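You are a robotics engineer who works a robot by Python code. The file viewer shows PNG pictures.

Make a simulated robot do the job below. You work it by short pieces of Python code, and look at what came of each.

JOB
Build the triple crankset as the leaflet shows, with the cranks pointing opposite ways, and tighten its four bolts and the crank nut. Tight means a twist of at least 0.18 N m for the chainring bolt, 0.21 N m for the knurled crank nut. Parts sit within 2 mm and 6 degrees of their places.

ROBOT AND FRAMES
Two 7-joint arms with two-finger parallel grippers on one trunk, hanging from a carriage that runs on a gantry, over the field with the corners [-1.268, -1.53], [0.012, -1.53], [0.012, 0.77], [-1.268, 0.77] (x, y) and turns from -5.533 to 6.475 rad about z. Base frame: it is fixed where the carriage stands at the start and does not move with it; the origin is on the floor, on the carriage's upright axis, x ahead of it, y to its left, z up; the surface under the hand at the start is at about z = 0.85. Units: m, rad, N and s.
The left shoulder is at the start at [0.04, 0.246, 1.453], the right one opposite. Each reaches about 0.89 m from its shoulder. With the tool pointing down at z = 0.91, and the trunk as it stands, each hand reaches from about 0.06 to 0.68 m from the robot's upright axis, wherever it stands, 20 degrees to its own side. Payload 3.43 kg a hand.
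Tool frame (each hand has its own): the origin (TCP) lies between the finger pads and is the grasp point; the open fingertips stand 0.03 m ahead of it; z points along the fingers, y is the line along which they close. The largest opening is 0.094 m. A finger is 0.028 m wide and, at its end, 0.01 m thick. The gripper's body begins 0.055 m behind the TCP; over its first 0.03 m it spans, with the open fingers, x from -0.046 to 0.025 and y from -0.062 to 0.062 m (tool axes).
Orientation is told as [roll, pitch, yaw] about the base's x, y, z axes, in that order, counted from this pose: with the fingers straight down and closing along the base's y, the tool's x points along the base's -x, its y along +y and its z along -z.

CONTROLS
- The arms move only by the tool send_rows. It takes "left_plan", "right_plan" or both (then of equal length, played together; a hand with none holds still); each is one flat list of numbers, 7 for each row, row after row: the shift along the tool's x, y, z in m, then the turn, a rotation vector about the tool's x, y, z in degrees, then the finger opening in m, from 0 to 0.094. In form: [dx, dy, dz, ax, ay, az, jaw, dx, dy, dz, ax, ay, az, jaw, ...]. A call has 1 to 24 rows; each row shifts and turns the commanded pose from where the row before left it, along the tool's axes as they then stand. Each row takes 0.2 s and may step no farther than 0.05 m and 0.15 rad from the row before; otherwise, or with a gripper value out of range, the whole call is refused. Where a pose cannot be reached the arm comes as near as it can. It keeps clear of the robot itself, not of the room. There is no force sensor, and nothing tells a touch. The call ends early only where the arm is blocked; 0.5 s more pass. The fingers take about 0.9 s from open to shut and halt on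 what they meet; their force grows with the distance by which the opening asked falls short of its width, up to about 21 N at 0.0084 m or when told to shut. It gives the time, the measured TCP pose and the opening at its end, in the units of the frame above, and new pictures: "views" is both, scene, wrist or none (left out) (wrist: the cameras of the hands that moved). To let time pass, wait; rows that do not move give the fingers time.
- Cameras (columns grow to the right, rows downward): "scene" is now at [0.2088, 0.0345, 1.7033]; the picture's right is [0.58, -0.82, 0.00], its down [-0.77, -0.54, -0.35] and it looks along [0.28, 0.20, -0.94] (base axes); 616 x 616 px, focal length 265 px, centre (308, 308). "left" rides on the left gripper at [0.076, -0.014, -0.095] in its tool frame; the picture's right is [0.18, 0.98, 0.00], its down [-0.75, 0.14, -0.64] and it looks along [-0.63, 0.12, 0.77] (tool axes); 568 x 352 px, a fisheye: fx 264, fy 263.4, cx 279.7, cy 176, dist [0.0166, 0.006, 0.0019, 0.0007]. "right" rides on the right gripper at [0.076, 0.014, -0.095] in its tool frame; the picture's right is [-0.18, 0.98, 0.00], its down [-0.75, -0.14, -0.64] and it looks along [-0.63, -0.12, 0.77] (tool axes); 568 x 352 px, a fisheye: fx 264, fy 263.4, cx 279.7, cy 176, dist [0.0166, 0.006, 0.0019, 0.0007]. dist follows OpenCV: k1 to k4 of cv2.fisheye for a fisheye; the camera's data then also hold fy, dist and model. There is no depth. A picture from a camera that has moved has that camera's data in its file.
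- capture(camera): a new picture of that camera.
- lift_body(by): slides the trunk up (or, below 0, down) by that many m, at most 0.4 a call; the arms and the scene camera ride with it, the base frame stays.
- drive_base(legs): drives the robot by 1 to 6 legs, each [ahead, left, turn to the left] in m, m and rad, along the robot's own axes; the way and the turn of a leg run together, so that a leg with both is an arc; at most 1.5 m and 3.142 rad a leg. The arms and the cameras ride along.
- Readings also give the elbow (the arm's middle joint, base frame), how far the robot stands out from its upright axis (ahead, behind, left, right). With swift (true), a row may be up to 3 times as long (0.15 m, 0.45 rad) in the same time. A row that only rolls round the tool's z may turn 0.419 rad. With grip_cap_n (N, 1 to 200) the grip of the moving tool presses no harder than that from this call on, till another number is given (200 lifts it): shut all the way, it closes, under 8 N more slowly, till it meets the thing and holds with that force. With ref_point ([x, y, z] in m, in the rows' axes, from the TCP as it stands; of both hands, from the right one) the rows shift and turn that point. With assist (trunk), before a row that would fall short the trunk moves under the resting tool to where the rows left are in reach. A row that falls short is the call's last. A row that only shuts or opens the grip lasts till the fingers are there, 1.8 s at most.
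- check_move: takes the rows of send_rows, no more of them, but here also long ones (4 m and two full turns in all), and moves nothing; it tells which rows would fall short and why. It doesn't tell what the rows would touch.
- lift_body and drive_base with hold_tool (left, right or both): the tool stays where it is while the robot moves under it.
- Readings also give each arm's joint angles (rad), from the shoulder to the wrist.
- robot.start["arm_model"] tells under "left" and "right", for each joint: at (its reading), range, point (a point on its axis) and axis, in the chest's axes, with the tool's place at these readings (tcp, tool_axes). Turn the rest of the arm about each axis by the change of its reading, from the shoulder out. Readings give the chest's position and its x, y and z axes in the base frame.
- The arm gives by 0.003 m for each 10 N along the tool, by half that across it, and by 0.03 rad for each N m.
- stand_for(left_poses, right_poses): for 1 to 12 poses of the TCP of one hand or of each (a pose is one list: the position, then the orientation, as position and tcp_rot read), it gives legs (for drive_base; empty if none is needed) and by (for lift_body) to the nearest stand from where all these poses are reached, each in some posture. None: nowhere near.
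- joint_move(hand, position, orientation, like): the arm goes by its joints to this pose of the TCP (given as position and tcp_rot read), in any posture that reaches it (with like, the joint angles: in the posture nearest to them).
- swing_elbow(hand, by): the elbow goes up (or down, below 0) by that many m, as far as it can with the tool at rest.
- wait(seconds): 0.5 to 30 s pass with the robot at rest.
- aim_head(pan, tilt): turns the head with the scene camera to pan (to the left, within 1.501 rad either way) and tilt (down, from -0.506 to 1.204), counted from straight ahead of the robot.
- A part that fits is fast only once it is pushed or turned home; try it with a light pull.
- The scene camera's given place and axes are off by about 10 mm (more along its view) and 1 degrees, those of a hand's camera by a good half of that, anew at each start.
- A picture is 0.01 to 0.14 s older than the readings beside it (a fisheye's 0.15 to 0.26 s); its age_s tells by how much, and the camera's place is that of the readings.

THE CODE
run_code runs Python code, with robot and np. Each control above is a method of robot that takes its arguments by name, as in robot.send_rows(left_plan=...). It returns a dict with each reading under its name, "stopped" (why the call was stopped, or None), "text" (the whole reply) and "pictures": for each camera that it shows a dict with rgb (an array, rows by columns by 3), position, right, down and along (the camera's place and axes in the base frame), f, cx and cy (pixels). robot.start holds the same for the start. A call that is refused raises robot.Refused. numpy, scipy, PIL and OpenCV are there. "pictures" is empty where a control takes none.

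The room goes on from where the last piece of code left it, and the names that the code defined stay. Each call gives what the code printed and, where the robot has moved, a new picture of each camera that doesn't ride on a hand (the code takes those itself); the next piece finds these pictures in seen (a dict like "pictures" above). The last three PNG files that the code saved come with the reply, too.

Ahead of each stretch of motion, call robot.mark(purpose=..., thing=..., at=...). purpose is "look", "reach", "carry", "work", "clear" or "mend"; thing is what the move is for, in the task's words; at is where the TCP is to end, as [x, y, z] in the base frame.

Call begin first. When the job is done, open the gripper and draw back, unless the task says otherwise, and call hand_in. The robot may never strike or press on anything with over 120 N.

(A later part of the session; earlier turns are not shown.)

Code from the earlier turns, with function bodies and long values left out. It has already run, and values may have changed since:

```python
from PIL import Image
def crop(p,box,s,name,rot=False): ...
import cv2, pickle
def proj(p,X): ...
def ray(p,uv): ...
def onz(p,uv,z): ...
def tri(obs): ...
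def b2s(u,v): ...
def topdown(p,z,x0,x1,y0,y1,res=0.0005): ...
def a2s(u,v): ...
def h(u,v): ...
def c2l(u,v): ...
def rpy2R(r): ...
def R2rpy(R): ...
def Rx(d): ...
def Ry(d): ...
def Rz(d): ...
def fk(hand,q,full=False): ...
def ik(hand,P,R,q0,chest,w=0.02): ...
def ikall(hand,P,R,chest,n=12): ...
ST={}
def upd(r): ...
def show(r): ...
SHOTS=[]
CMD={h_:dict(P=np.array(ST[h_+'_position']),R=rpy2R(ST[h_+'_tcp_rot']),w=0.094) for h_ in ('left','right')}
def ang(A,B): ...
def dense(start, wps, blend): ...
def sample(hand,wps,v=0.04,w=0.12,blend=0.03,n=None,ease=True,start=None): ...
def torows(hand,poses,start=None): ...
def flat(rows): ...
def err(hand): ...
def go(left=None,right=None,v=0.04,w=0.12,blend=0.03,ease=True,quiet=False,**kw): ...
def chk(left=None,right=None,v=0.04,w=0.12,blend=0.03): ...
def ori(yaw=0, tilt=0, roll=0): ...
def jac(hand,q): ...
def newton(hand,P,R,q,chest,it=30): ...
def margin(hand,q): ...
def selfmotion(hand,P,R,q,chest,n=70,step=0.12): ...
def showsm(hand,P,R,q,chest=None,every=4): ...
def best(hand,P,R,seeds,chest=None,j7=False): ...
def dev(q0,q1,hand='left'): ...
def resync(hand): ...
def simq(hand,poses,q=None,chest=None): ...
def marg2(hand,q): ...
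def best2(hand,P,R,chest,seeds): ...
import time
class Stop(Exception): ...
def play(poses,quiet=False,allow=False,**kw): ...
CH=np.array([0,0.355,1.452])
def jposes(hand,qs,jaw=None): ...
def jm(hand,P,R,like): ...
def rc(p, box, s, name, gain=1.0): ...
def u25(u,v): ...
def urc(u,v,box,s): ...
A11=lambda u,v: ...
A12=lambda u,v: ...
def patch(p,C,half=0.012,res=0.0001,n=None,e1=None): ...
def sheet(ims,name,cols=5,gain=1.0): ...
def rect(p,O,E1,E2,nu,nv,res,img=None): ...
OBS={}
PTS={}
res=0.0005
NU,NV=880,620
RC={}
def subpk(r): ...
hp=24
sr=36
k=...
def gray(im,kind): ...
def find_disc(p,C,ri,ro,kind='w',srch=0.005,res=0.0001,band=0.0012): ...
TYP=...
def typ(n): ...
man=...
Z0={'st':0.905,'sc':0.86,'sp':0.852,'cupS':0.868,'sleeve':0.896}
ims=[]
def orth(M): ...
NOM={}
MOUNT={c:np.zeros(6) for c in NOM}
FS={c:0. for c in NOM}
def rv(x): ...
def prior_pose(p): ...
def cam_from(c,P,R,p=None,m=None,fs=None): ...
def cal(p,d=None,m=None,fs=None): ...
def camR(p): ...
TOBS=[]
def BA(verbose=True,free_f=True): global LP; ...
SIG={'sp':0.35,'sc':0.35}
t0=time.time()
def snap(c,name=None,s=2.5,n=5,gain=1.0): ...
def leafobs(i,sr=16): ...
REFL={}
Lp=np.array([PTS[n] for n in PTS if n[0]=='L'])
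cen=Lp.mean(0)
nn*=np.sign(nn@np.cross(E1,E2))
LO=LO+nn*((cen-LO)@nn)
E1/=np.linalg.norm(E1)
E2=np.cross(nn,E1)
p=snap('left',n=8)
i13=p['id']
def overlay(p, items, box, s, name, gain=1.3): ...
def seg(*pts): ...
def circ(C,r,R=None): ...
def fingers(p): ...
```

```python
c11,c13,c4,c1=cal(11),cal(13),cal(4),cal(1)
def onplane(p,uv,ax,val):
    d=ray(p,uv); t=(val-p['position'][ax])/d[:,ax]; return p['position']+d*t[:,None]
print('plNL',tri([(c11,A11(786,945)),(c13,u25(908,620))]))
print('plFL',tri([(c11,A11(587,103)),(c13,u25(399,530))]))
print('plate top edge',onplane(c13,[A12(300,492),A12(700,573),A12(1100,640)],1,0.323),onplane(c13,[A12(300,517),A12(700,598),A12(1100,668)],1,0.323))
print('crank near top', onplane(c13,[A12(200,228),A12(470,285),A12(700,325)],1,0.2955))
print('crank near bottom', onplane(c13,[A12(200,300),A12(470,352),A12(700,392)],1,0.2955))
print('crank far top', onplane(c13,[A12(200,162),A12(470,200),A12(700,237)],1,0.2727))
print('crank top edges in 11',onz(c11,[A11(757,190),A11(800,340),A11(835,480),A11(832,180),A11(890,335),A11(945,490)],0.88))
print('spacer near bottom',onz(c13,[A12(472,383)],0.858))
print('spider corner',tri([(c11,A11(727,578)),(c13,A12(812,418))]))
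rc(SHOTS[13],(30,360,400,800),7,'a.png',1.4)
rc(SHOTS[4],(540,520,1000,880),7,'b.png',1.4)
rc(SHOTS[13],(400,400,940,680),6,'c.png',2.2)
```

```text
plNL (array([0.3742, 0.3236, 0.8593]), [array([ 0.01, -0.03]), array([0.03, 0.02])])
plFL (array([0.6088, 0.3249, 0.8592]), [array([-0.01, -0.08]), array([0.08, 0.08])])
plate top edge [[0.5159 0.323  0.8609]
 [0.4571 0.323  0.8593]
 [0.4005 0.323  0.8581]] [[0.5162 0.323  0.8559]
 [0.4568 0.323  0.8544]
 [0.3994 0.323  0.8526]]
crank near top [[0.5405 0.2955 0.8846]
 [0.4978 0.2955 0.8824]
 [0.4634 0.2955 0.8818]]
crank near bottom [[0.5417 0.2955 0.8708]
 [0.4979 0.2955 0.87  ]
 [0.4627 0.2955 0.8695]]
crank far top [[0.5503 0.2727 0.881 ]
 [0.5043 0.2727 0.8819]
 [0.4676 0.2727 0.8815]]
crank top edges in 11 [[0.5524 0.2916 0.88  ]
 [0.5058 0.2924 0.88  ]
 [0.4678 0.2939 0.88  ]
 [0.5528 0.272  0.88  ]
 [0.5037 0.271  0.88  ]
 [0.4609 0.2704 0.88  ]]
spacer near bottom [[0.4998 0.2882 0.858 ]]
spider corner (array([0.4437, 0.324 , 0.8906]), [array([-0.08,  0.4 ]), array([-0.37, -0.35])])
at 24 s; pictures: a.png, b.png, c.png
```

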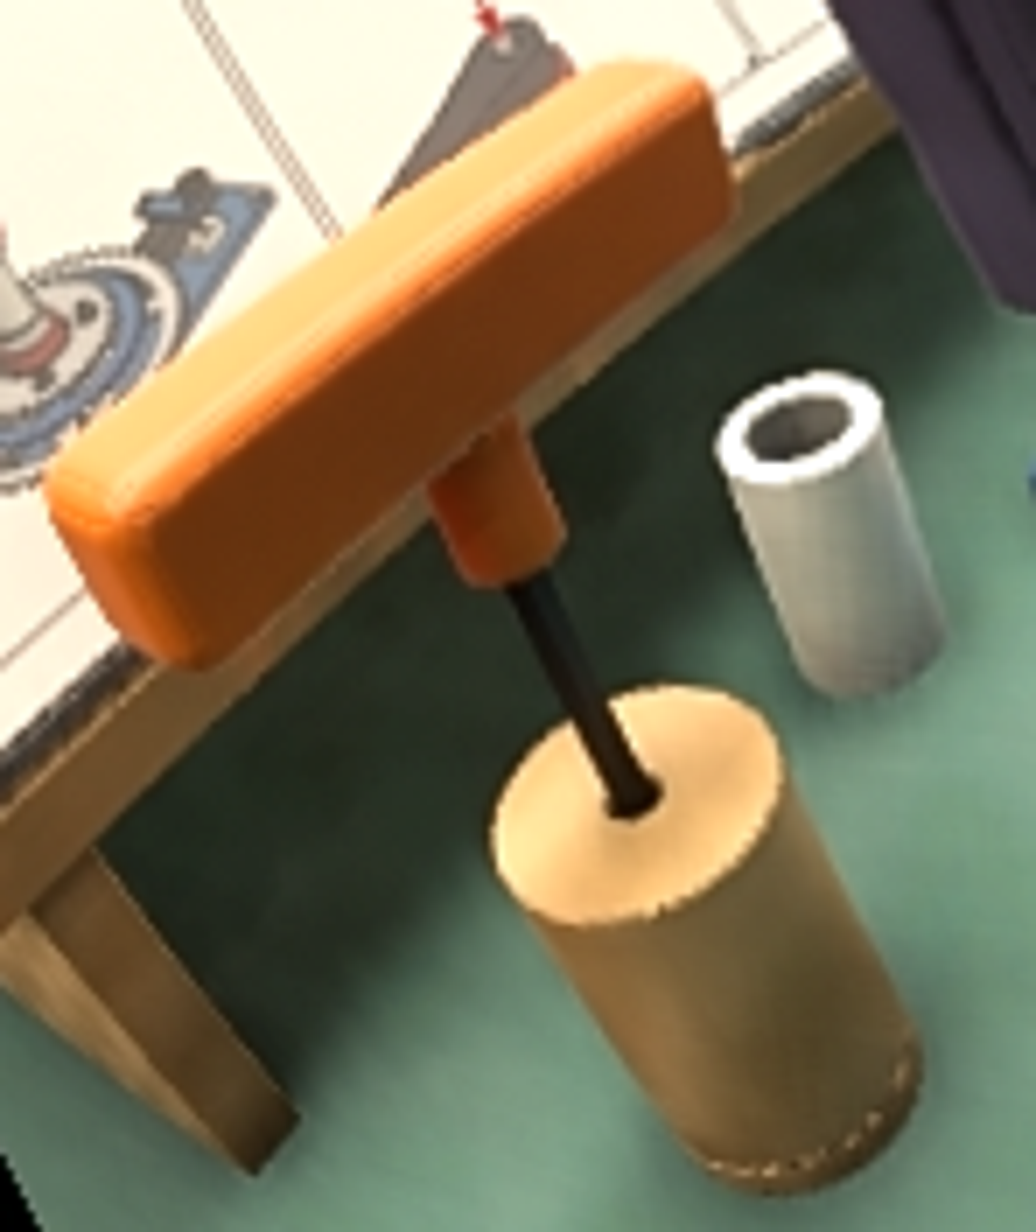

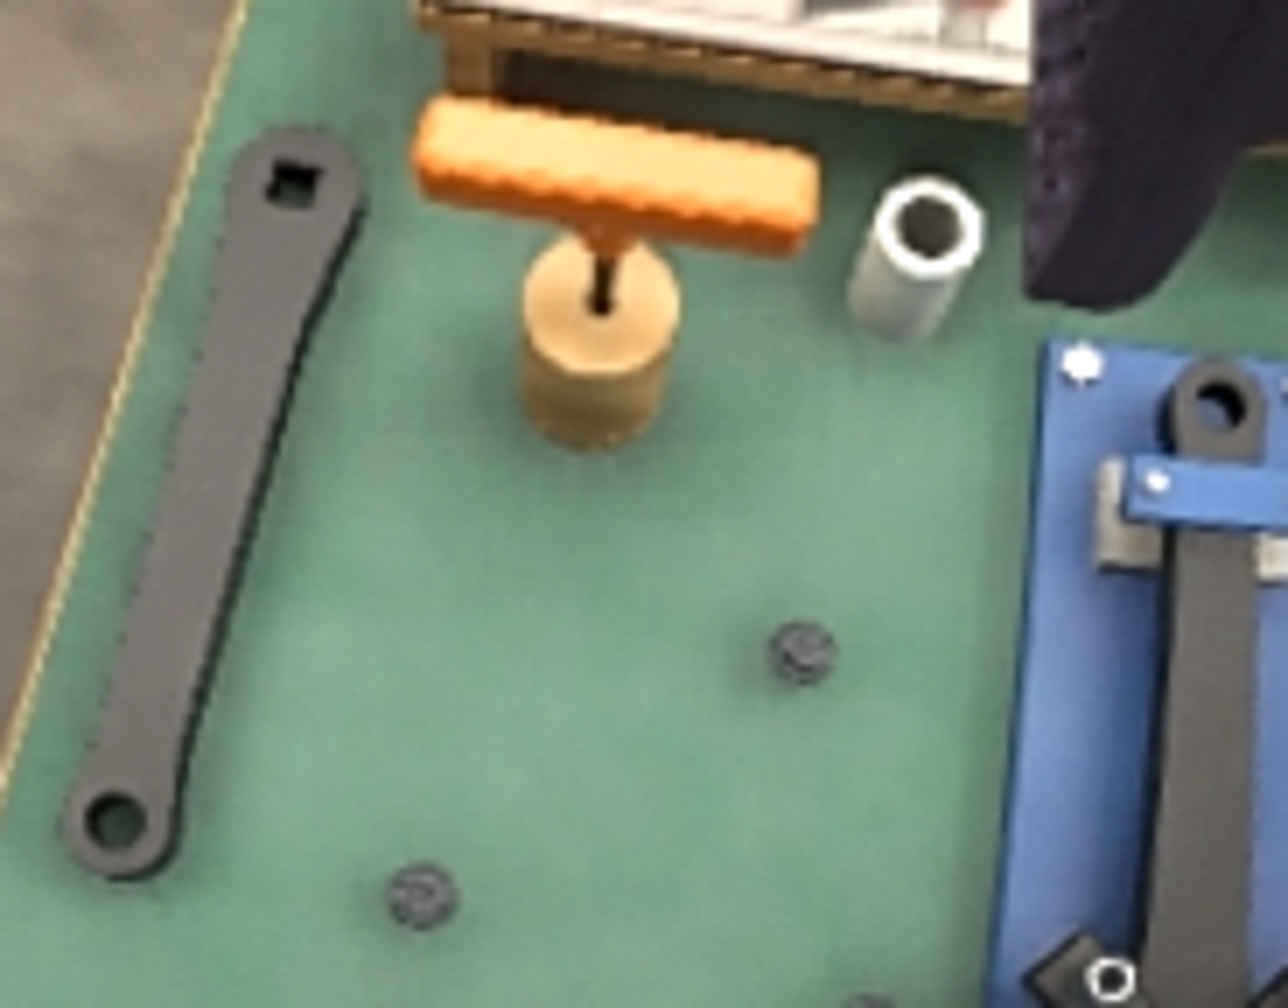

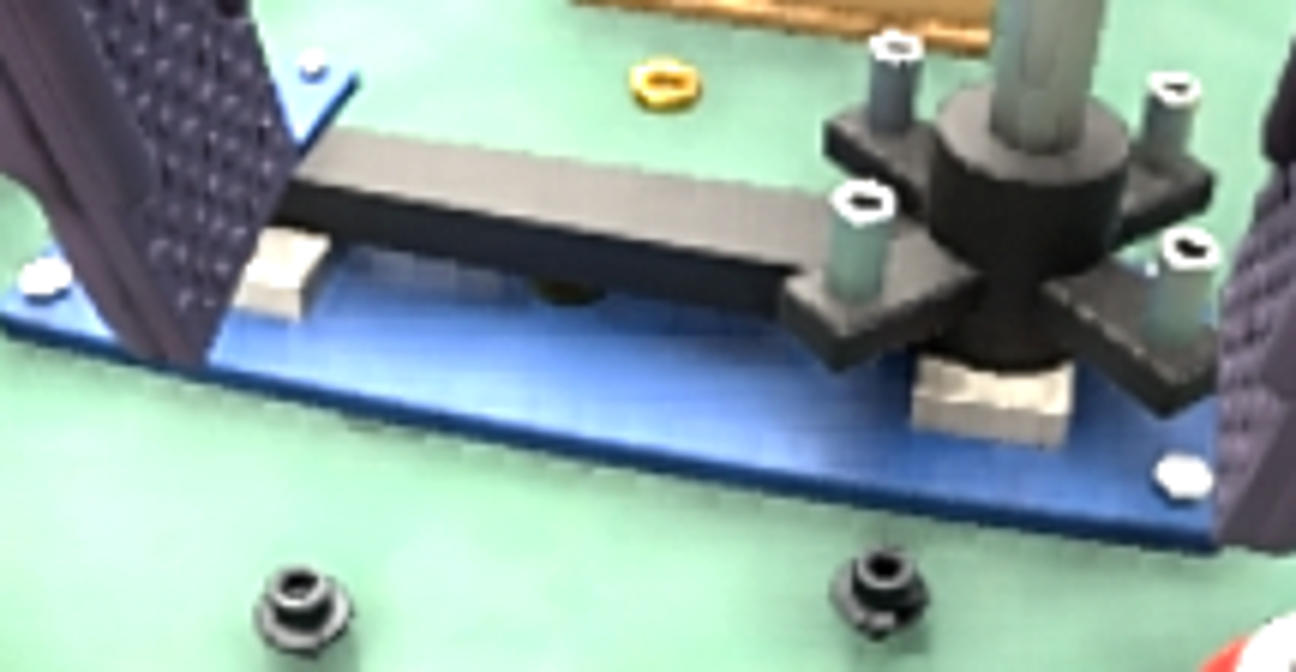

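```python
K13=lambda u,v:urc(u,v,(30,360),7); K4=lambda u,v:urc(u,v,(540,520),7)
print('hole',tri([(c13,K13(632,797)),(c4,K4(601,303)),(c11,A11(143,103))]))
def box(C,h,R=np.eye(3)):
    C=np.array(C,float); v=lambda a,b,c:C+R@(np.array([a,b,c])*h)
    return [seg(v(1,1,1),v(1,-1,1),v(-1,-1,1),v(-1,1,1),v(1,1,1),v(1,1,-1),v(1,-1,-1),v(-1,-1,-1),v(-1,1,-1),v(1,1,-1)),seg(v(1,-1,1),v(1,-1,-1)),seg(v(-1,-1,1),v(-1,-1,-1)),seg(v(-1,1,1),v(-1,1,-1))]
kx,ky=0.5785,0.438
def keyitems(kx,ky,top,L,T,H,yaw=0):
    Y=(0,255,255)
    return [(x,Y) for x in box([kx,ky,top-H/2],np.array([T,L,H])/2,Rz(yaw))]+[(circ([kx,ky,0.909],0.018),Y),(circ([kx,ky,0.8515],0.018),Y),(circ([kx,ky,0.909],0.003),Y),(circ([kx,ky,top-H-0.013],0.006),Y)]
it=keyitems(kx,ky,0.975,0.08,0.018,0.02)
i1=overlay(c13,it,(30,360,400,800),5,None); i2=overlay(c4,it,(660,530,860,700),8,None); i3=overlay(c11,it,(450,260,650,480),6,None); i4=overlay(cal(7),it,(260,780,560,880),5,None)
sheet([i1,i2],'a.png',2); sheet([i3,i4],'b.png',2)
```

```text
hole (array([0.5813, 0.4391, 0.906 ]), [array([-0.17,  0.06]), array([0.15, 0.08]), array([-0.09,  0.01])])
at 24 s; pictures: a.png, b.png
```

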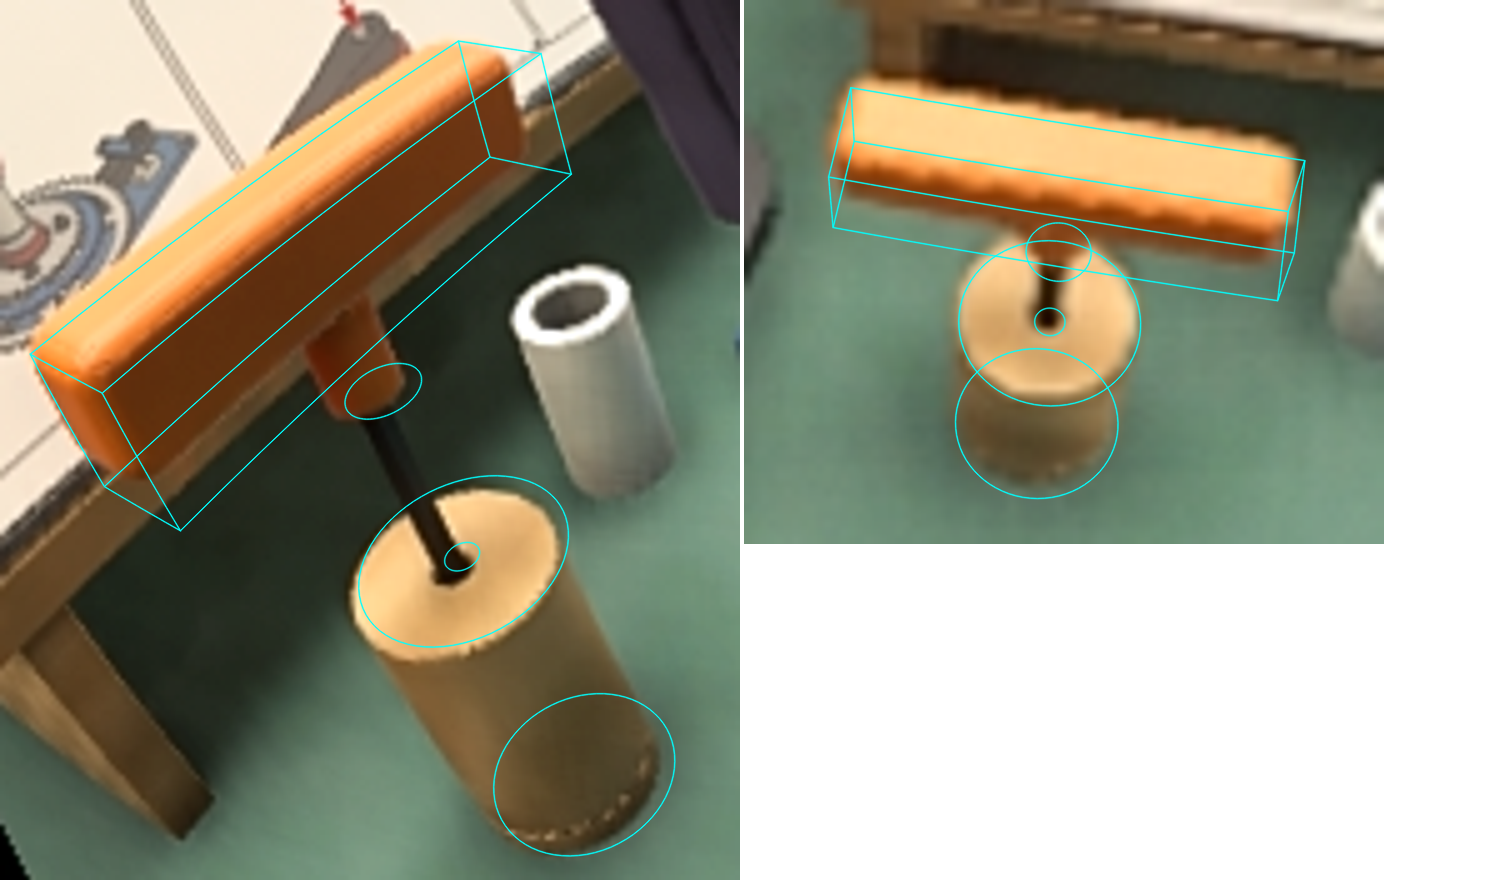

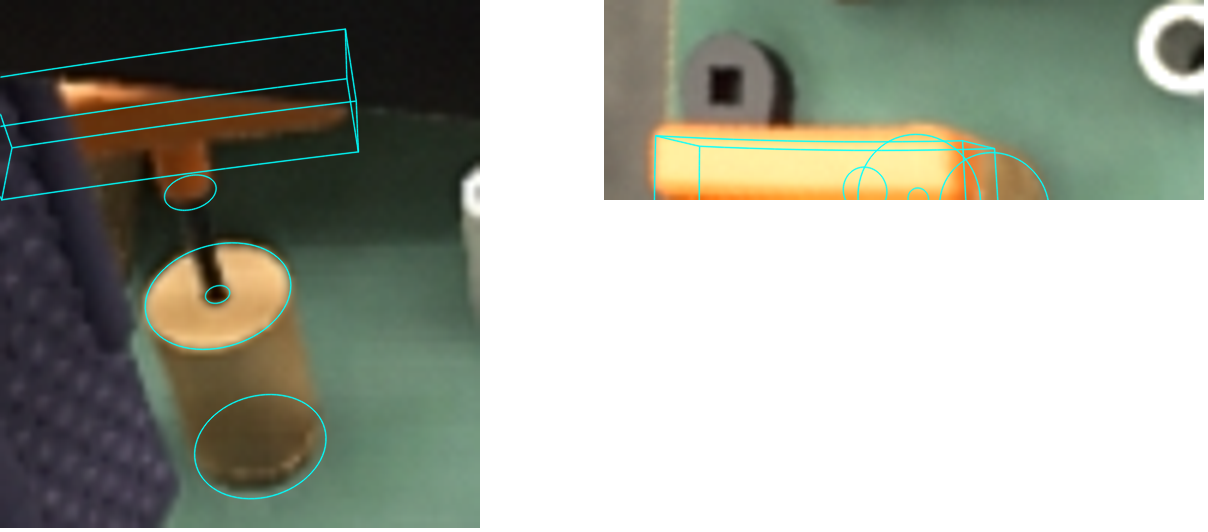

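```python
def keyitems(kx,ky,top,L,T,H,yaw=0,hx=0,hy=0):
    Y=(0,255,255)
    return [(x,Y) for x in box([kx+hx,ky+hy,top-H/2],np.array([T,L,H])/2,Rz(yaw))]+[(circ([kx,ky,0.906],0.0175),Y),(circ([kx,ky,0.8515],0.0175),Y),(circ([kx,ky,0.906],0.003),Y),(circ([kx+hx*.7,ky+hy*.7,top-H-0.015],0.0056),Y)]
it=keyitems(0.5813,0.4391,0.976,0.08,0.015,0.02,0,0.0003,0)
i1=overlay(c13,it,(30,360,400,800),5,None); i2=overlay(c4,it,(660,530,860,700),8,None); i3=overlay(c11,it,(450,260,650,480),6,None); i4=overlay(cal(3),it,(60,780,360,880),6,None)
sheet([i1,i2],'a.png',2); sheet([i3,i4],'b.png',2)
```

```text
at 24 s; pictures: a.png, b.png
```

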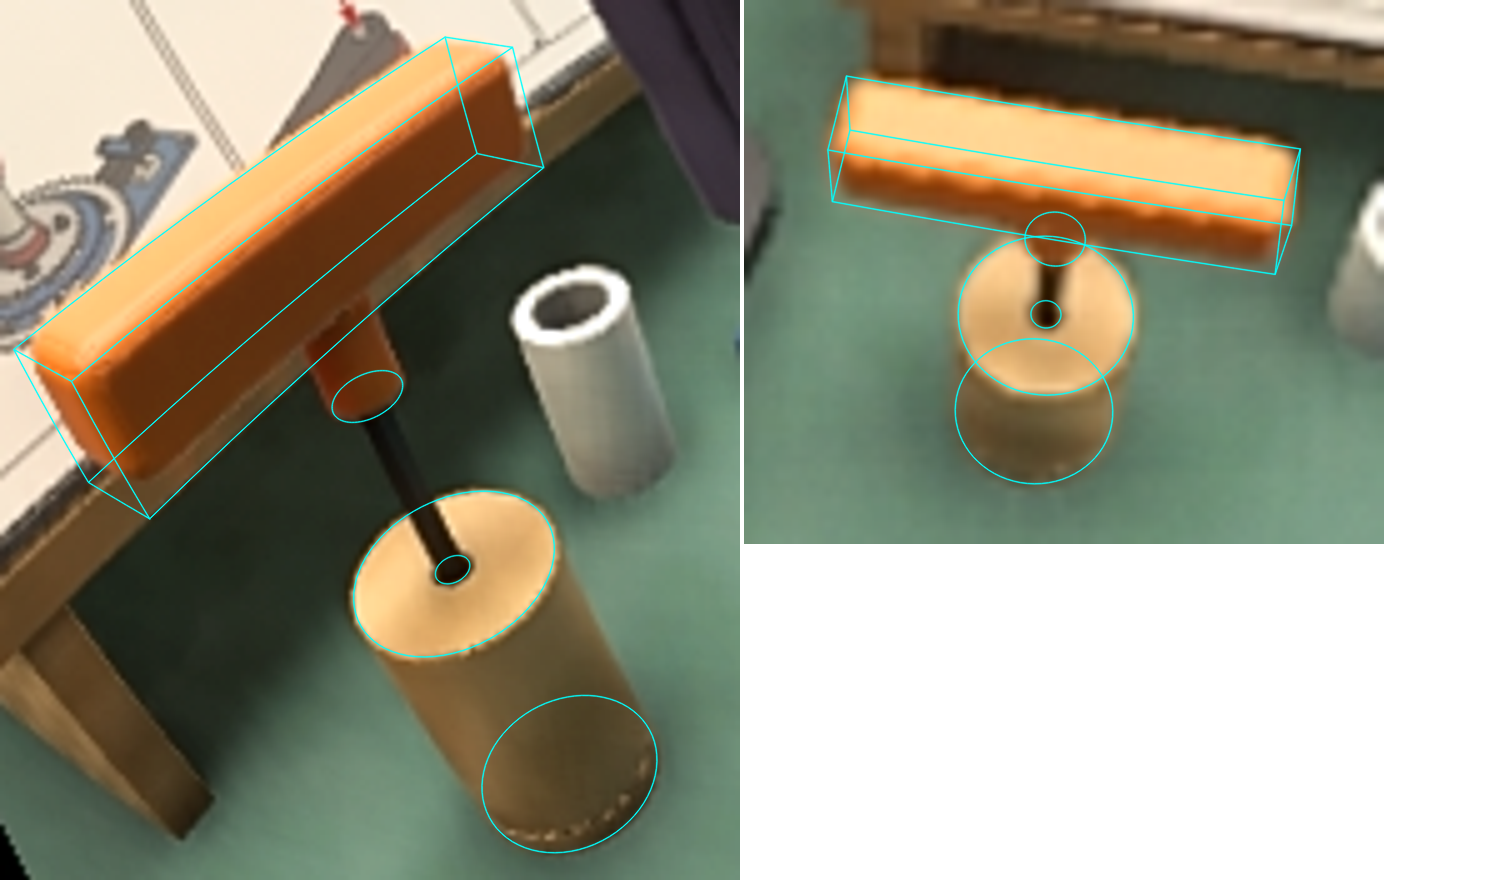

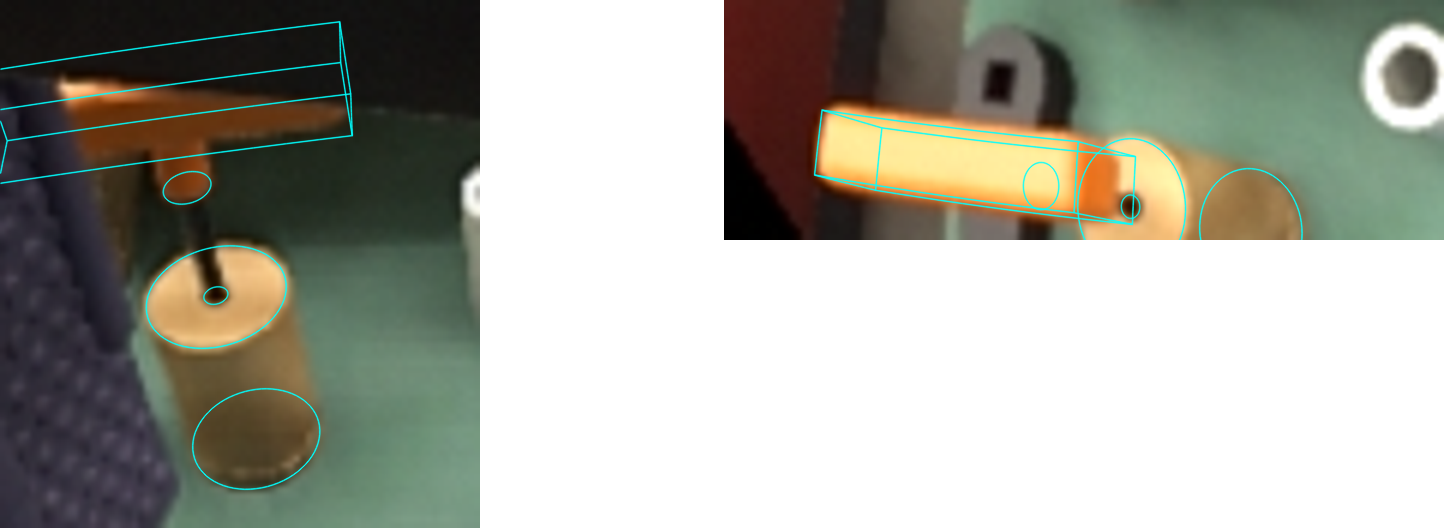

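```python
C13=lambda u,v:urc(u,v,(400,400),6)
print('b1 top',tri([(c11,A11(430,376)),(c13,C13(299,583))]))
print('b4 top',tri([(c11,A11(602,700)),(c13,C13(884,565))]))
def yplane(p,y,x0=0.37,x1=0.60,z0=0.85,z1=1.07,res=0.0004):
    im,m=rect(p,np.array([x1,y,z1]),np.array([-1.,0,0]),np.array([0,0,-1.]),int((x1-x0)/res),int((z1-z0)/res),res)
    im=np.clip(im*1.4,0,255).astype(np.uint8)
    for x in np.arange(0.38,0.6,0.02): cv2.line(im,(int((x1-x)/res),0),(int((x1-x)/res),8),(255,255,0),1); cv2.putText(im,'%.2f'%x,(int((x1-x)/res)-14,20),0,0.35,(255,255,0),1)
    for z in np.arange(0.86,1.07,0.02): cv2.line(im,(0,int((z1-z)/res)),(8,int((z1-z)/res)),(255,255,0),1); cv2.putText(im,'%.2f'%z,(10,int((z1-z)/res)+4),0,0.35,(255,255,0),1)
    return im
sheet([yplane(c,0.028) for c in (c11,c4,cal(7),cal(9))],'a.png',2)
sheet([yplane(c,0.128) for c in (c11,c4,c13,c1)],'b.png',2)
```

```text
b1 top (array([0.5183, 0.3775, 0.8671]), [array([-0.01,  0.05]), array([-0.05, -0.05])])
b4 top (array([0.4311, 0.3511, 0.8674]), [array([-0.09,  0.32]), array([-0.32, -0.3 ])])
at 24 s; pictures: a.png, b.png
```

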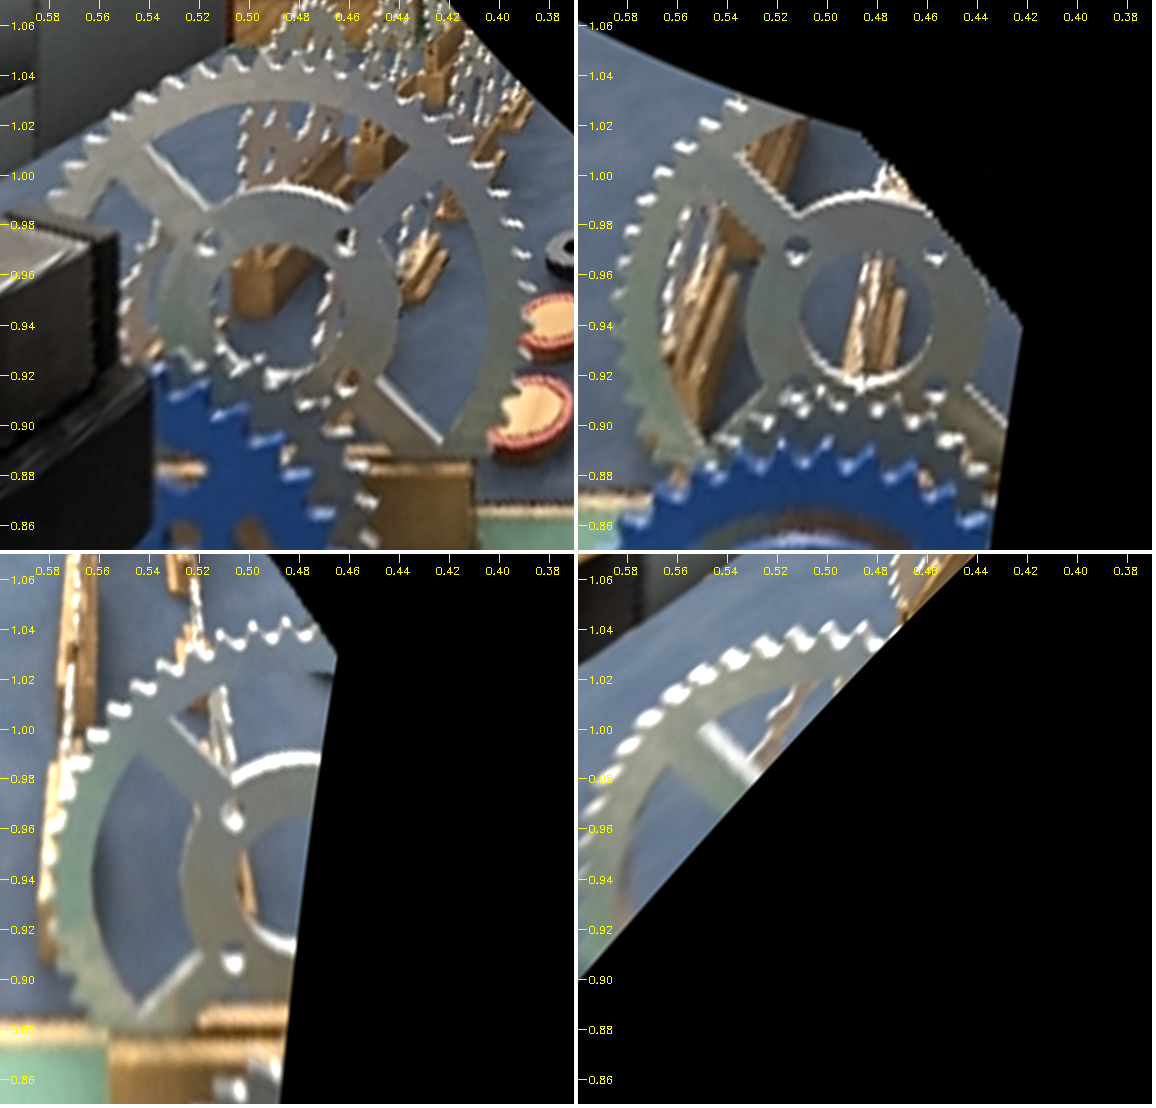

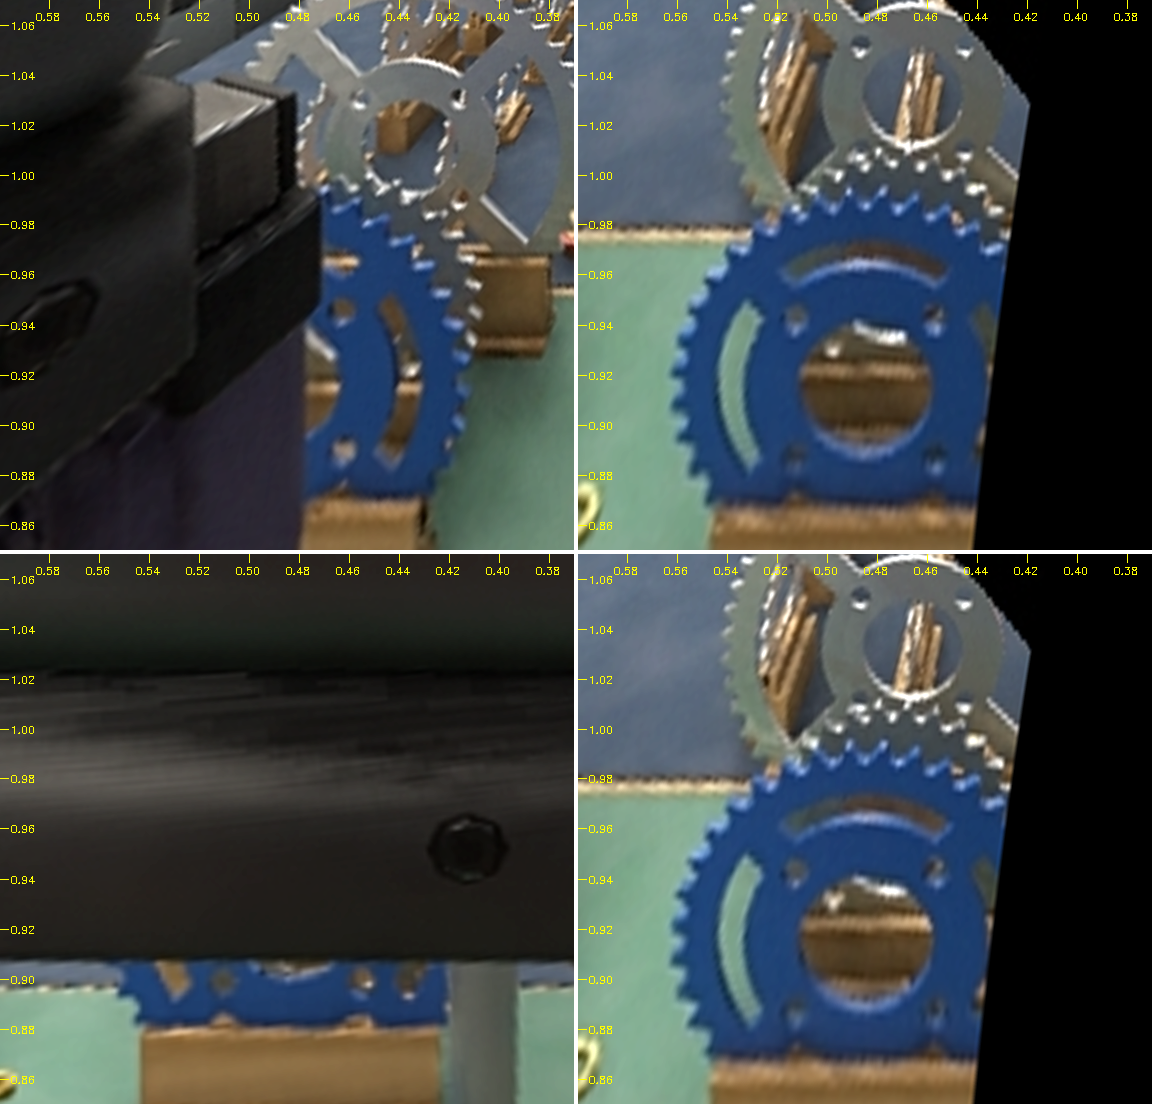

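```python
def yp(p,y,u,v): return proj(p,[0.60-u*0.0004,y,1.07-v*0.0004])[0]
c7=cal(7)
print(tri([(c11,yp(c11,.028,207,240)),(c4,yp(c4,.028,797-578,249)),(c7,yp(c7,.028,235,815-554))]))
print(tri([(c11,yp(c11,.028,345,240)),(c4,yp(c4,.028,935-578,249))]))
print(tri([(c11,yp(c11,.128,342,310)),(c4,yp(c4,.128,934-578,318))]))
print(tri([(c11,yp(c11,.128,343,447)),(c4,yp(c4,.128,934-578,457)),(c13,yp(c13,.128,361,982-554))]))
def ringitems(C,R,Ro,col=(255,255,0),hole=0.0055):
    it=[(circ(C,Ro,R),col),(circ(C,0.0255,R),col)]
    for a_ in (45,135,225,315): it.append((circ(C+R@np.array([np.cos(np.radians(a_)),np.sin(np.radians(a_)),0])*0.038,hole,R),col))
    return it
RV=Rx(90)
it=ringitems(np.array([0.4825,0.0405,0.953]),RV,0.0995)+ringitems(np.array([0.4825,0.1385,0.929]),RV,0.0755,(255,0,0))+ringitems(np.array([0.4825,0.0895,0.909]),RV,0.055,(0,255,0))
overlay(c11,it,(1020,190,1420,600),6,'a.png'); overlay(c4,it,(1100,620,1420,880),8,'b.png')
```

```text
(array([0.5088, 0.0418, 0.9818]), [array([ 0.01, -0.01]), array([-0.1 , -0.02]), array([0.12, 0.01])])
(array([0.4555, 0.0424, 0.9822]), [array([ 0.02, -0.  ]), array([-0.02, -0.  ])])
(array([0.4558, 0.1397, 0.9566]), [array([ 0.02, -0.  ]), array([-0.01, -0.  ])])
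(array([0.4554, 0.1397, 0.9036]), [array([ 0.23, -0.31]), array([-0.19, -0.17]), array([0.31, 0.2 ])])
at 24 s; pictures: a.png, b.png
```

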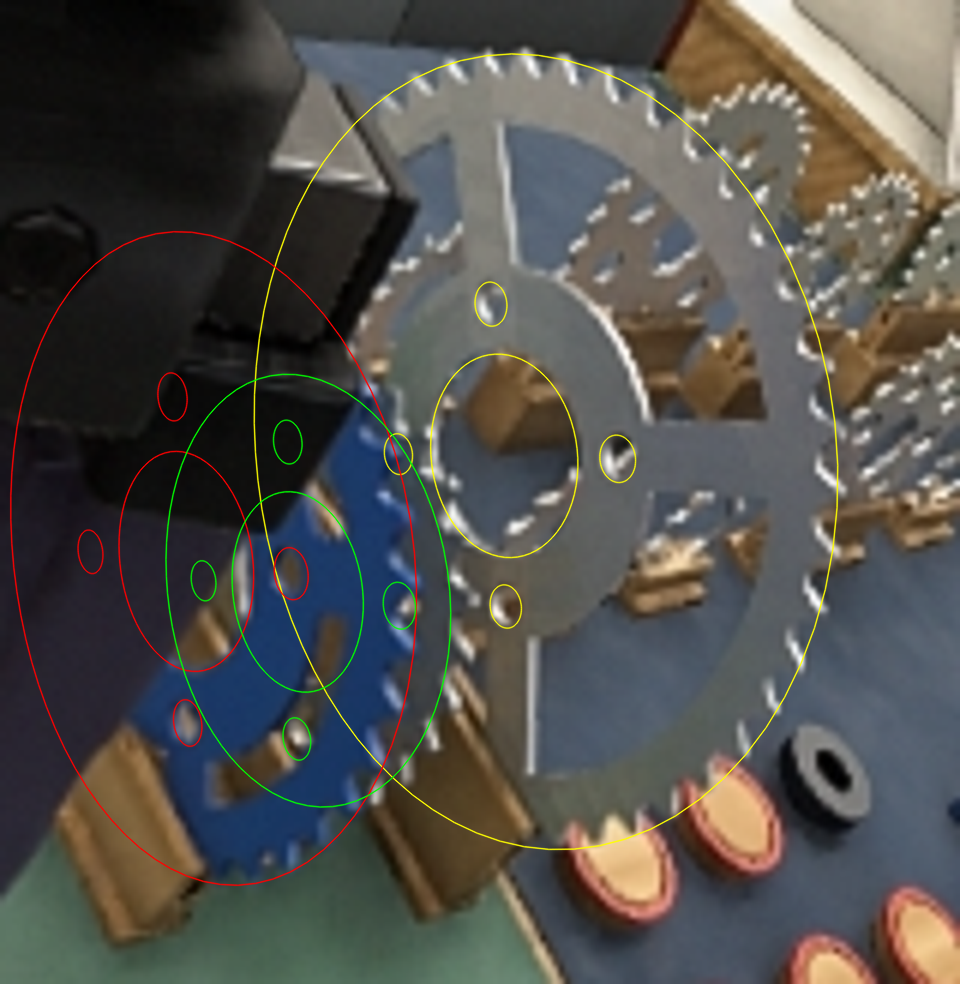

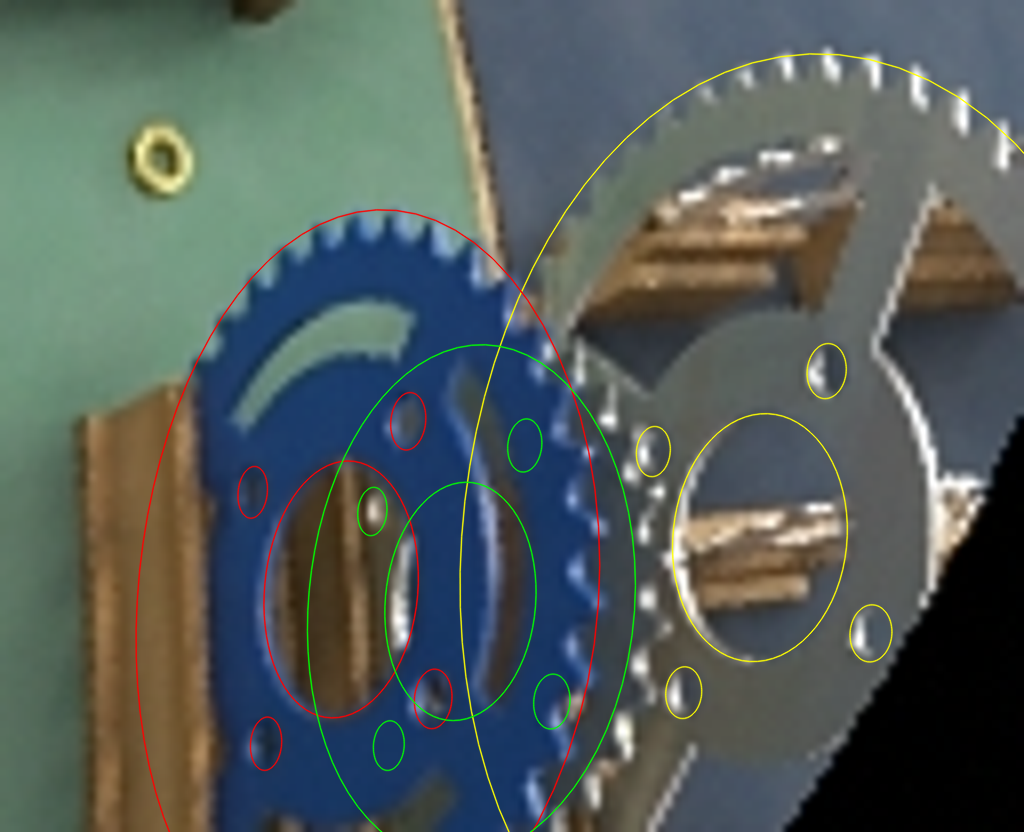

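```python
qr=np.array(ST['right_joint angles']); ql=np.array(ST['left_joint angles'])
for q in selfmotion('right',CMD['right']['P'],CMD['right']['R'],qr,CH,50,0.2)[::2]:
    if margin('right',q).min()>-0.1: print(np.round(q,2),np.round(marg2('right',q).min(),2),np.round(fk('right',q,True)[2][3]+CH,2))
Pt=np.array([0.49,0.17,1.13]); Rt=ori(70,8)
m,qt=best2('right',Pt,Rt,CH,[[1.3,0.9,-1.7,1.9,-1.1,-0.2,1.2]])[0]; print(m,qt)
for t in np.linspace(0,1,9):
    p,r,pts=fk('right',qr+(qt-qr)*t,True); print(np.round(p+CH,3),np.round(r[:,2],2),np.round(pts[3]+CH,2))
for W in ([([0.49,0.18,1.04],ori(85,10))],[([0.49,0.17,1.10],ori(60,30)),([0.49,0.18,1.04],ori(85,10))]):
    chk(right=W); print(np.round(simq('right',sample('right',W))[1::2],2))
```

```text
[ 1.27  0.71 -1.96  2.12  1.49 -1.99  0.17] -0.03 [ 0.3  -0.09  1.36]
[ 1.08  0.76 -1.72  2.14  1.26 -1.92  0.23] 0.08 [ 0.27 -0.1   1.32]
[ 0.9   0.79 -1.48  2.16  1.02 -1.88  0.31] 0.13 [ 0.25 -0.11  1.29]
[ 0.72  0.78 -1.24  2.18  0.77 -1.84  0.4 ] 0.17 [ 0.22 -0.11  1.26]
[ 0.55  0.74 -1.02  2.19  0.51 -1.82  0.5 ] 0.19 [ 0.2  -0.1   1.23]
[ 0.42  0.67 -0.81  2.2   0.23 -1.8   0.62] 0.2 [ 0.17 -0.08  1.21]
[ 0.31  0.58 -0.63  2.2  -0.07 -1.8   0.75] 0.21 [ 0.15 -0.06  1.18]
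[ 0.24  0.46 -0.46  2.2  -0.38 -1.81  0.88] 0.2 [ 0.14 -0.03  1.16]
[ 0.2   0.32 -0.31  2.18 -0.7  -1.83  1.01] 0.17 [0.13 0.01 1.14]
[ 0.18  0.17 -0.18  2.16 -1.01 -1.87  1.13] 0.13 [0.13 0.06 1.13]
[ 0.18 -0.01 -0.04  2.14 -1.32 -1.94  1.23] -0.01 [0.13 0.11 1.12]
0.4218273891041018 [ 1.79    0.6688 -2.0663  1.8117 -1.0443  0.0972  1.4781]
[0.48  0.134 1.164] [ 0.58 -0.32 -0.75] [ 0.14 -0.05  1.17]
[0.521 0.213 1.191] [ 0.77 -0.11 -0.63] [ 0.19 -0.05  1.19]
[0.536 0.287 1.206] [ 0.83  0.13 -0.55] [ 0.23 -0.05  1.22]
[0.531 0.341 1.202] [ 0.78  0.33 -0.53] [ 0.27 -0.06  1.26]
[0.519 0.367 1.182] [ 0.66  0.46 -0.59] [ 0.3  -0.06  1.31]
[0.506 0.358 1.154] [ 0.51  0.49 -0.71] [ 0.32 -0.06  1.35]
[0.499 0.317 1.128] [ 0.35  0.42 -0.84] [ 0.33 -0.07  1.4 ]
[0.495 0.25  1.118] [ 0.2   0.28 -0.94] [ 0.33 -0.07  1.45]
[0.49 0.17 1.13] [ 0.05  0.13 -0.99] [ 0.32 -0.08  1.5 ]
15 every row is in reach
[[ 0.17  0.43 -0.42  2.19 -0.23 -1.72  0.54]
 [ 0.07  0.24 -0.25  2.17 -0.26 -1.67  0.16]
 [ 0.04  0.03 -0.08  2.12 -0.33 -1.67 -0.2 ]
 [ 0.06 -0.14  0.05  2.05 -0.4  -1.71 -0.52]
 [ 0.11 -0.25  0.16  1.96 -0.45 -1.78 -0.77]
 [ 0.17 -0.3   0.23  1.85 -0.5  -1.86 -0.97]
 [ 0.24 -0.32  0.27  1.73 -0.55 -1.93 -1.13]]
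16 every row is in reach
[[ 0.14  0.41 -0.38  2.21 -0.21 -1.68  0.51]
 [ 0.01  0.1  -0.12  2.2  -0.24 -1.6   0.02]
 [ 0.02 -0.26  0.14  2.16 -0.32 -1.63 -0.47]
 [ 0.13 -0.49  0.37  2.08 -0.36 -1.74 -0.85]
 [ 0.26 -0.57  0.53  1.98 -0.36 -1.86 -1.13]
 [ 0.27 -0.5   0.49  1.88 -0.42 -1.92 -1.19]
 [ 0.25 -0.39  0.37  1.78 -0.51 -1.94 -1.18]
 [ 0.25 -0.32  0.28  1.7  -0.56 -1.94 -1.16]]
at 24 s; pictures: scene
```

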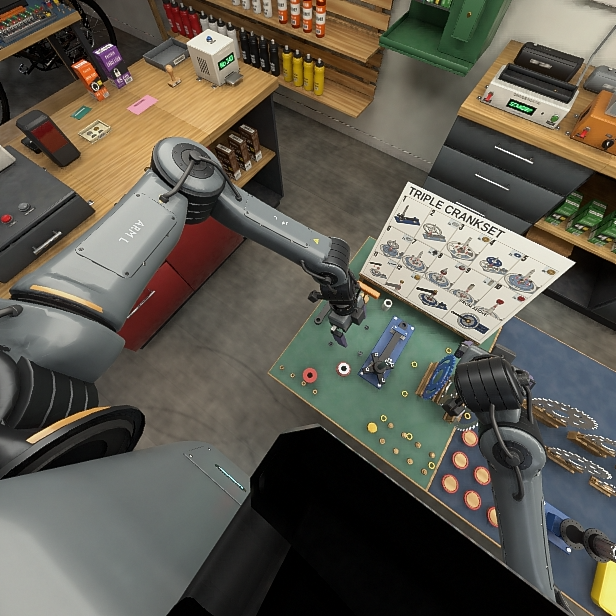

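```python
Pt=np.array([0.47,0.11,1.15]); Rt=ori(60,8)
m,qt=best2('right',Pt,Rt,CH,[[1.3,0.9,-1.7,1.9,-1.1,-0.2,1.2]])[0]; print(m,qt)
qt=newton('right',Pt,Rt,[1.5,0.95,-1.75,1.95,-1.15,-0.1,1.4],CH)[0]; print(qt,dev(qr,qt,'right'))
robot.mark(purpose='look',thing='spacer under the fixed crank',at=list(Pt))
jm('right',Pt,Rt,qt)
a=snap('right','a.png')
```

```text
0.3586684351143561 [ 1.8433  0.862  -2.0612  1.9252 -1.1074  0.0711  1.5646]
[ 1.5937  0.9118 -1.7203  1.8983 -1.3026 -0.0198  1.504 ] (np.float64(0.1624961739071942), np.float64(1.1411149827723641), np.float64(0.5447964800312703))
right t 27.7 P [0.47, 0.1077, 1.1498] err mm [ 0.  -2.3 -0.2] deg [ 0.29 -0.11 -0.06] q [1.621, 0.92, -1.751, 1.904, -1.286, -0.005, 1.506] chest z 1.449
shot 14 right
at 28 s; pictures: scene, a.png
```

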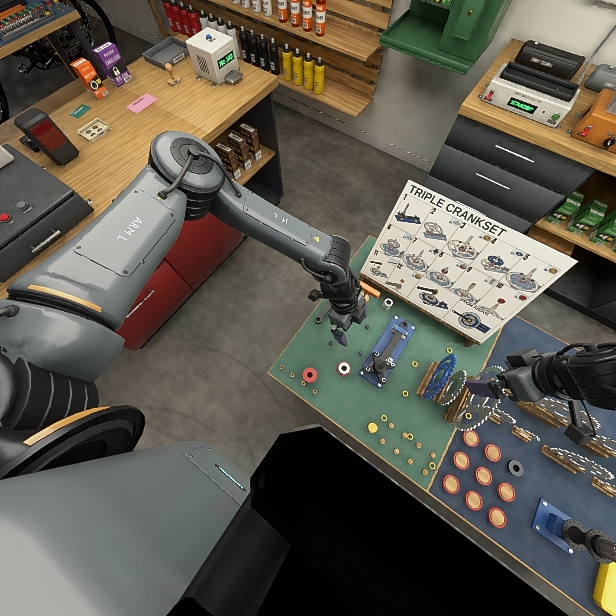

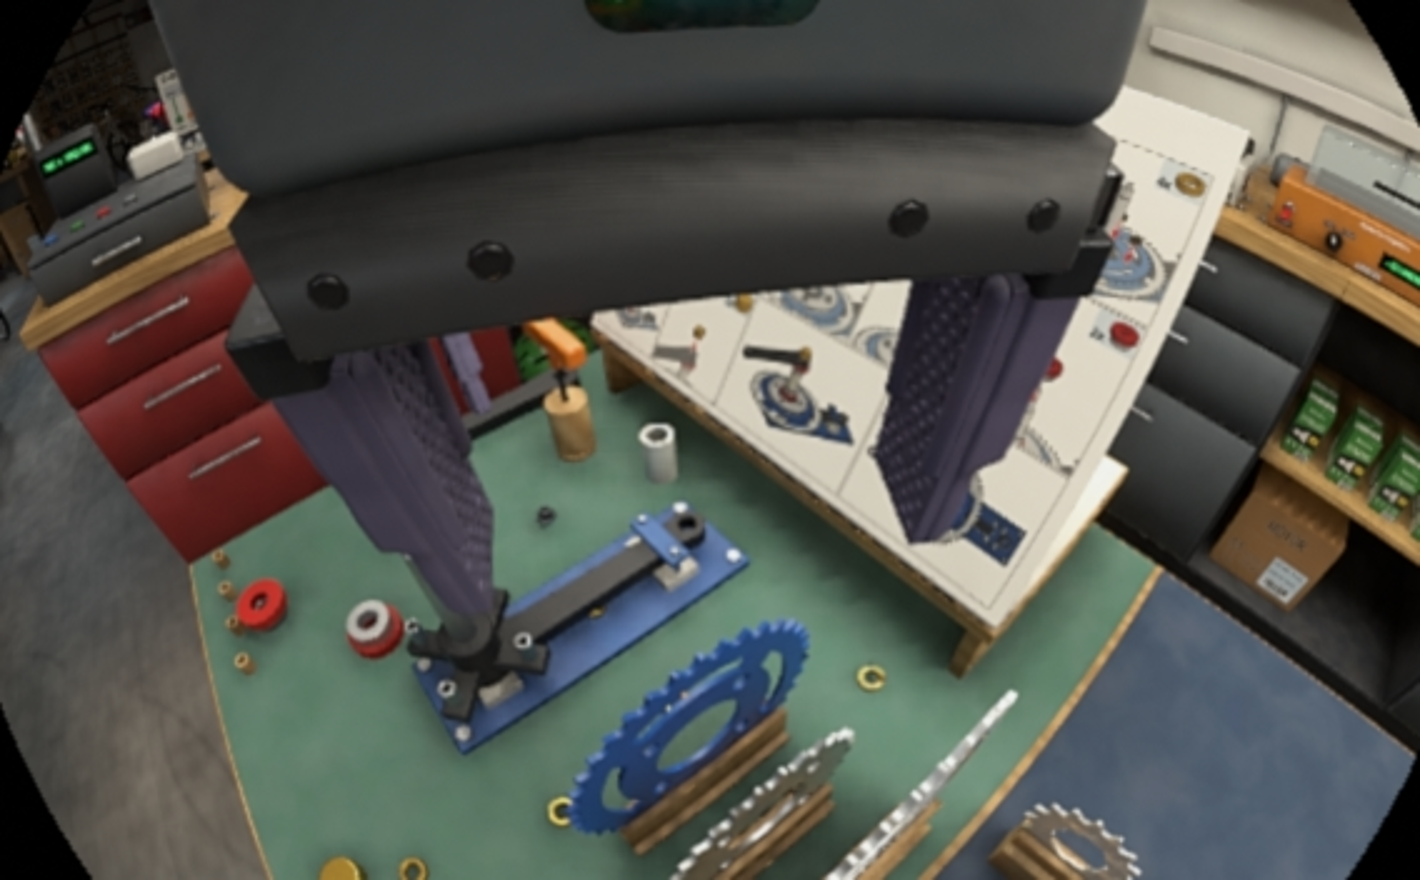

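```python
KH=np.array([0.5818,0.4391,0.967]); RK=ori(-180,-45); KT=np.array([0.003,0,0.019])
PK=KH-RK@KT; print(PK,RK)
WL=[(PK-RK[:,2]*0.04,RK)]; WR=[([0.49,0.18,1.12],ori(80,10)),([0.505,0.19,1.04],ori(92,12))]
chk(left=WL,right=WR)
print(np.round(simq('left',sample('left',WL))[1::3],2))
```

```text
[0.5662 0.4391 0.9783] [[ 0.7071  0.      0.7071]
 [ 0.     -1.      0.    ]
 [ 0.7071  0.     -0.7071]]
17 every row is in reach
[[ 1.51  0.39 -2.18  1.64 -0.68 -0.05  1.06]
 [ 1.58  0.27 -2.26  1.64 -0.73 -0.16  0.89]
 [ 1.63  0.17 -2.34  1.65 -0.75 -0.29  0.73]
 [ 1.67  0.07 -2.44  1.66 -0.73 -0.44  0.55]
 [ 1.7  -0.02 -2.56  1.68 -0.68 -0.61  0.36]
 [ 1.71 -0.09 -2.67  1.69 -0.59 -0.74  0.19]]
at 28 s; pictures: scene
```

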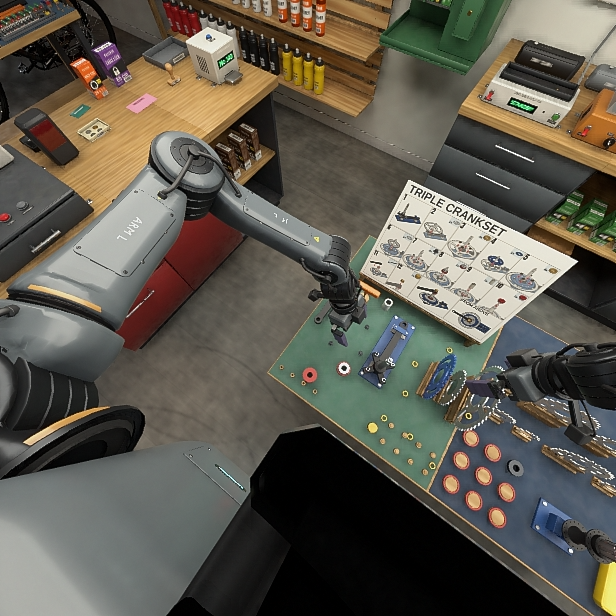

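```python
robot.mark(purpose='reach',thing='hex key, to push the spacer out from under the crank',at=list(PK))
go(left=WL,right=WR)
a=snap('left','a.png'); b=snap('right','b.png')
```

```text
!! ["left joints allow a turn about the tool's z of: [2.967, -6.109]", "right joints allow a turn about the tool's z of: [2.269, -4.189]"]
left t 31.6 P [0.5384, 0.439, 1.0076] w 0.0939 err mm [ 0.4 -0.1  1. ] deg [ 0.2  -0.15  0.05] q [1.473, 0.274, -2.25, 1.677, -0.648, -0.929, -0.326] chest z 1.4513
right t 31.6 P [0.5065, 0.1907, 1.0398] w 0.094 err mm [ 1.5  0.7 -0.2] deg [ 0.21 -0.05  0.01] q [1.447, 0.621, -1.862, 1.552, -1.042, 0.04, 0.892] chest z 1.4513
shot 15 left
shot 16 right
at 32 s; pictures: scene, a.png, b.png
```

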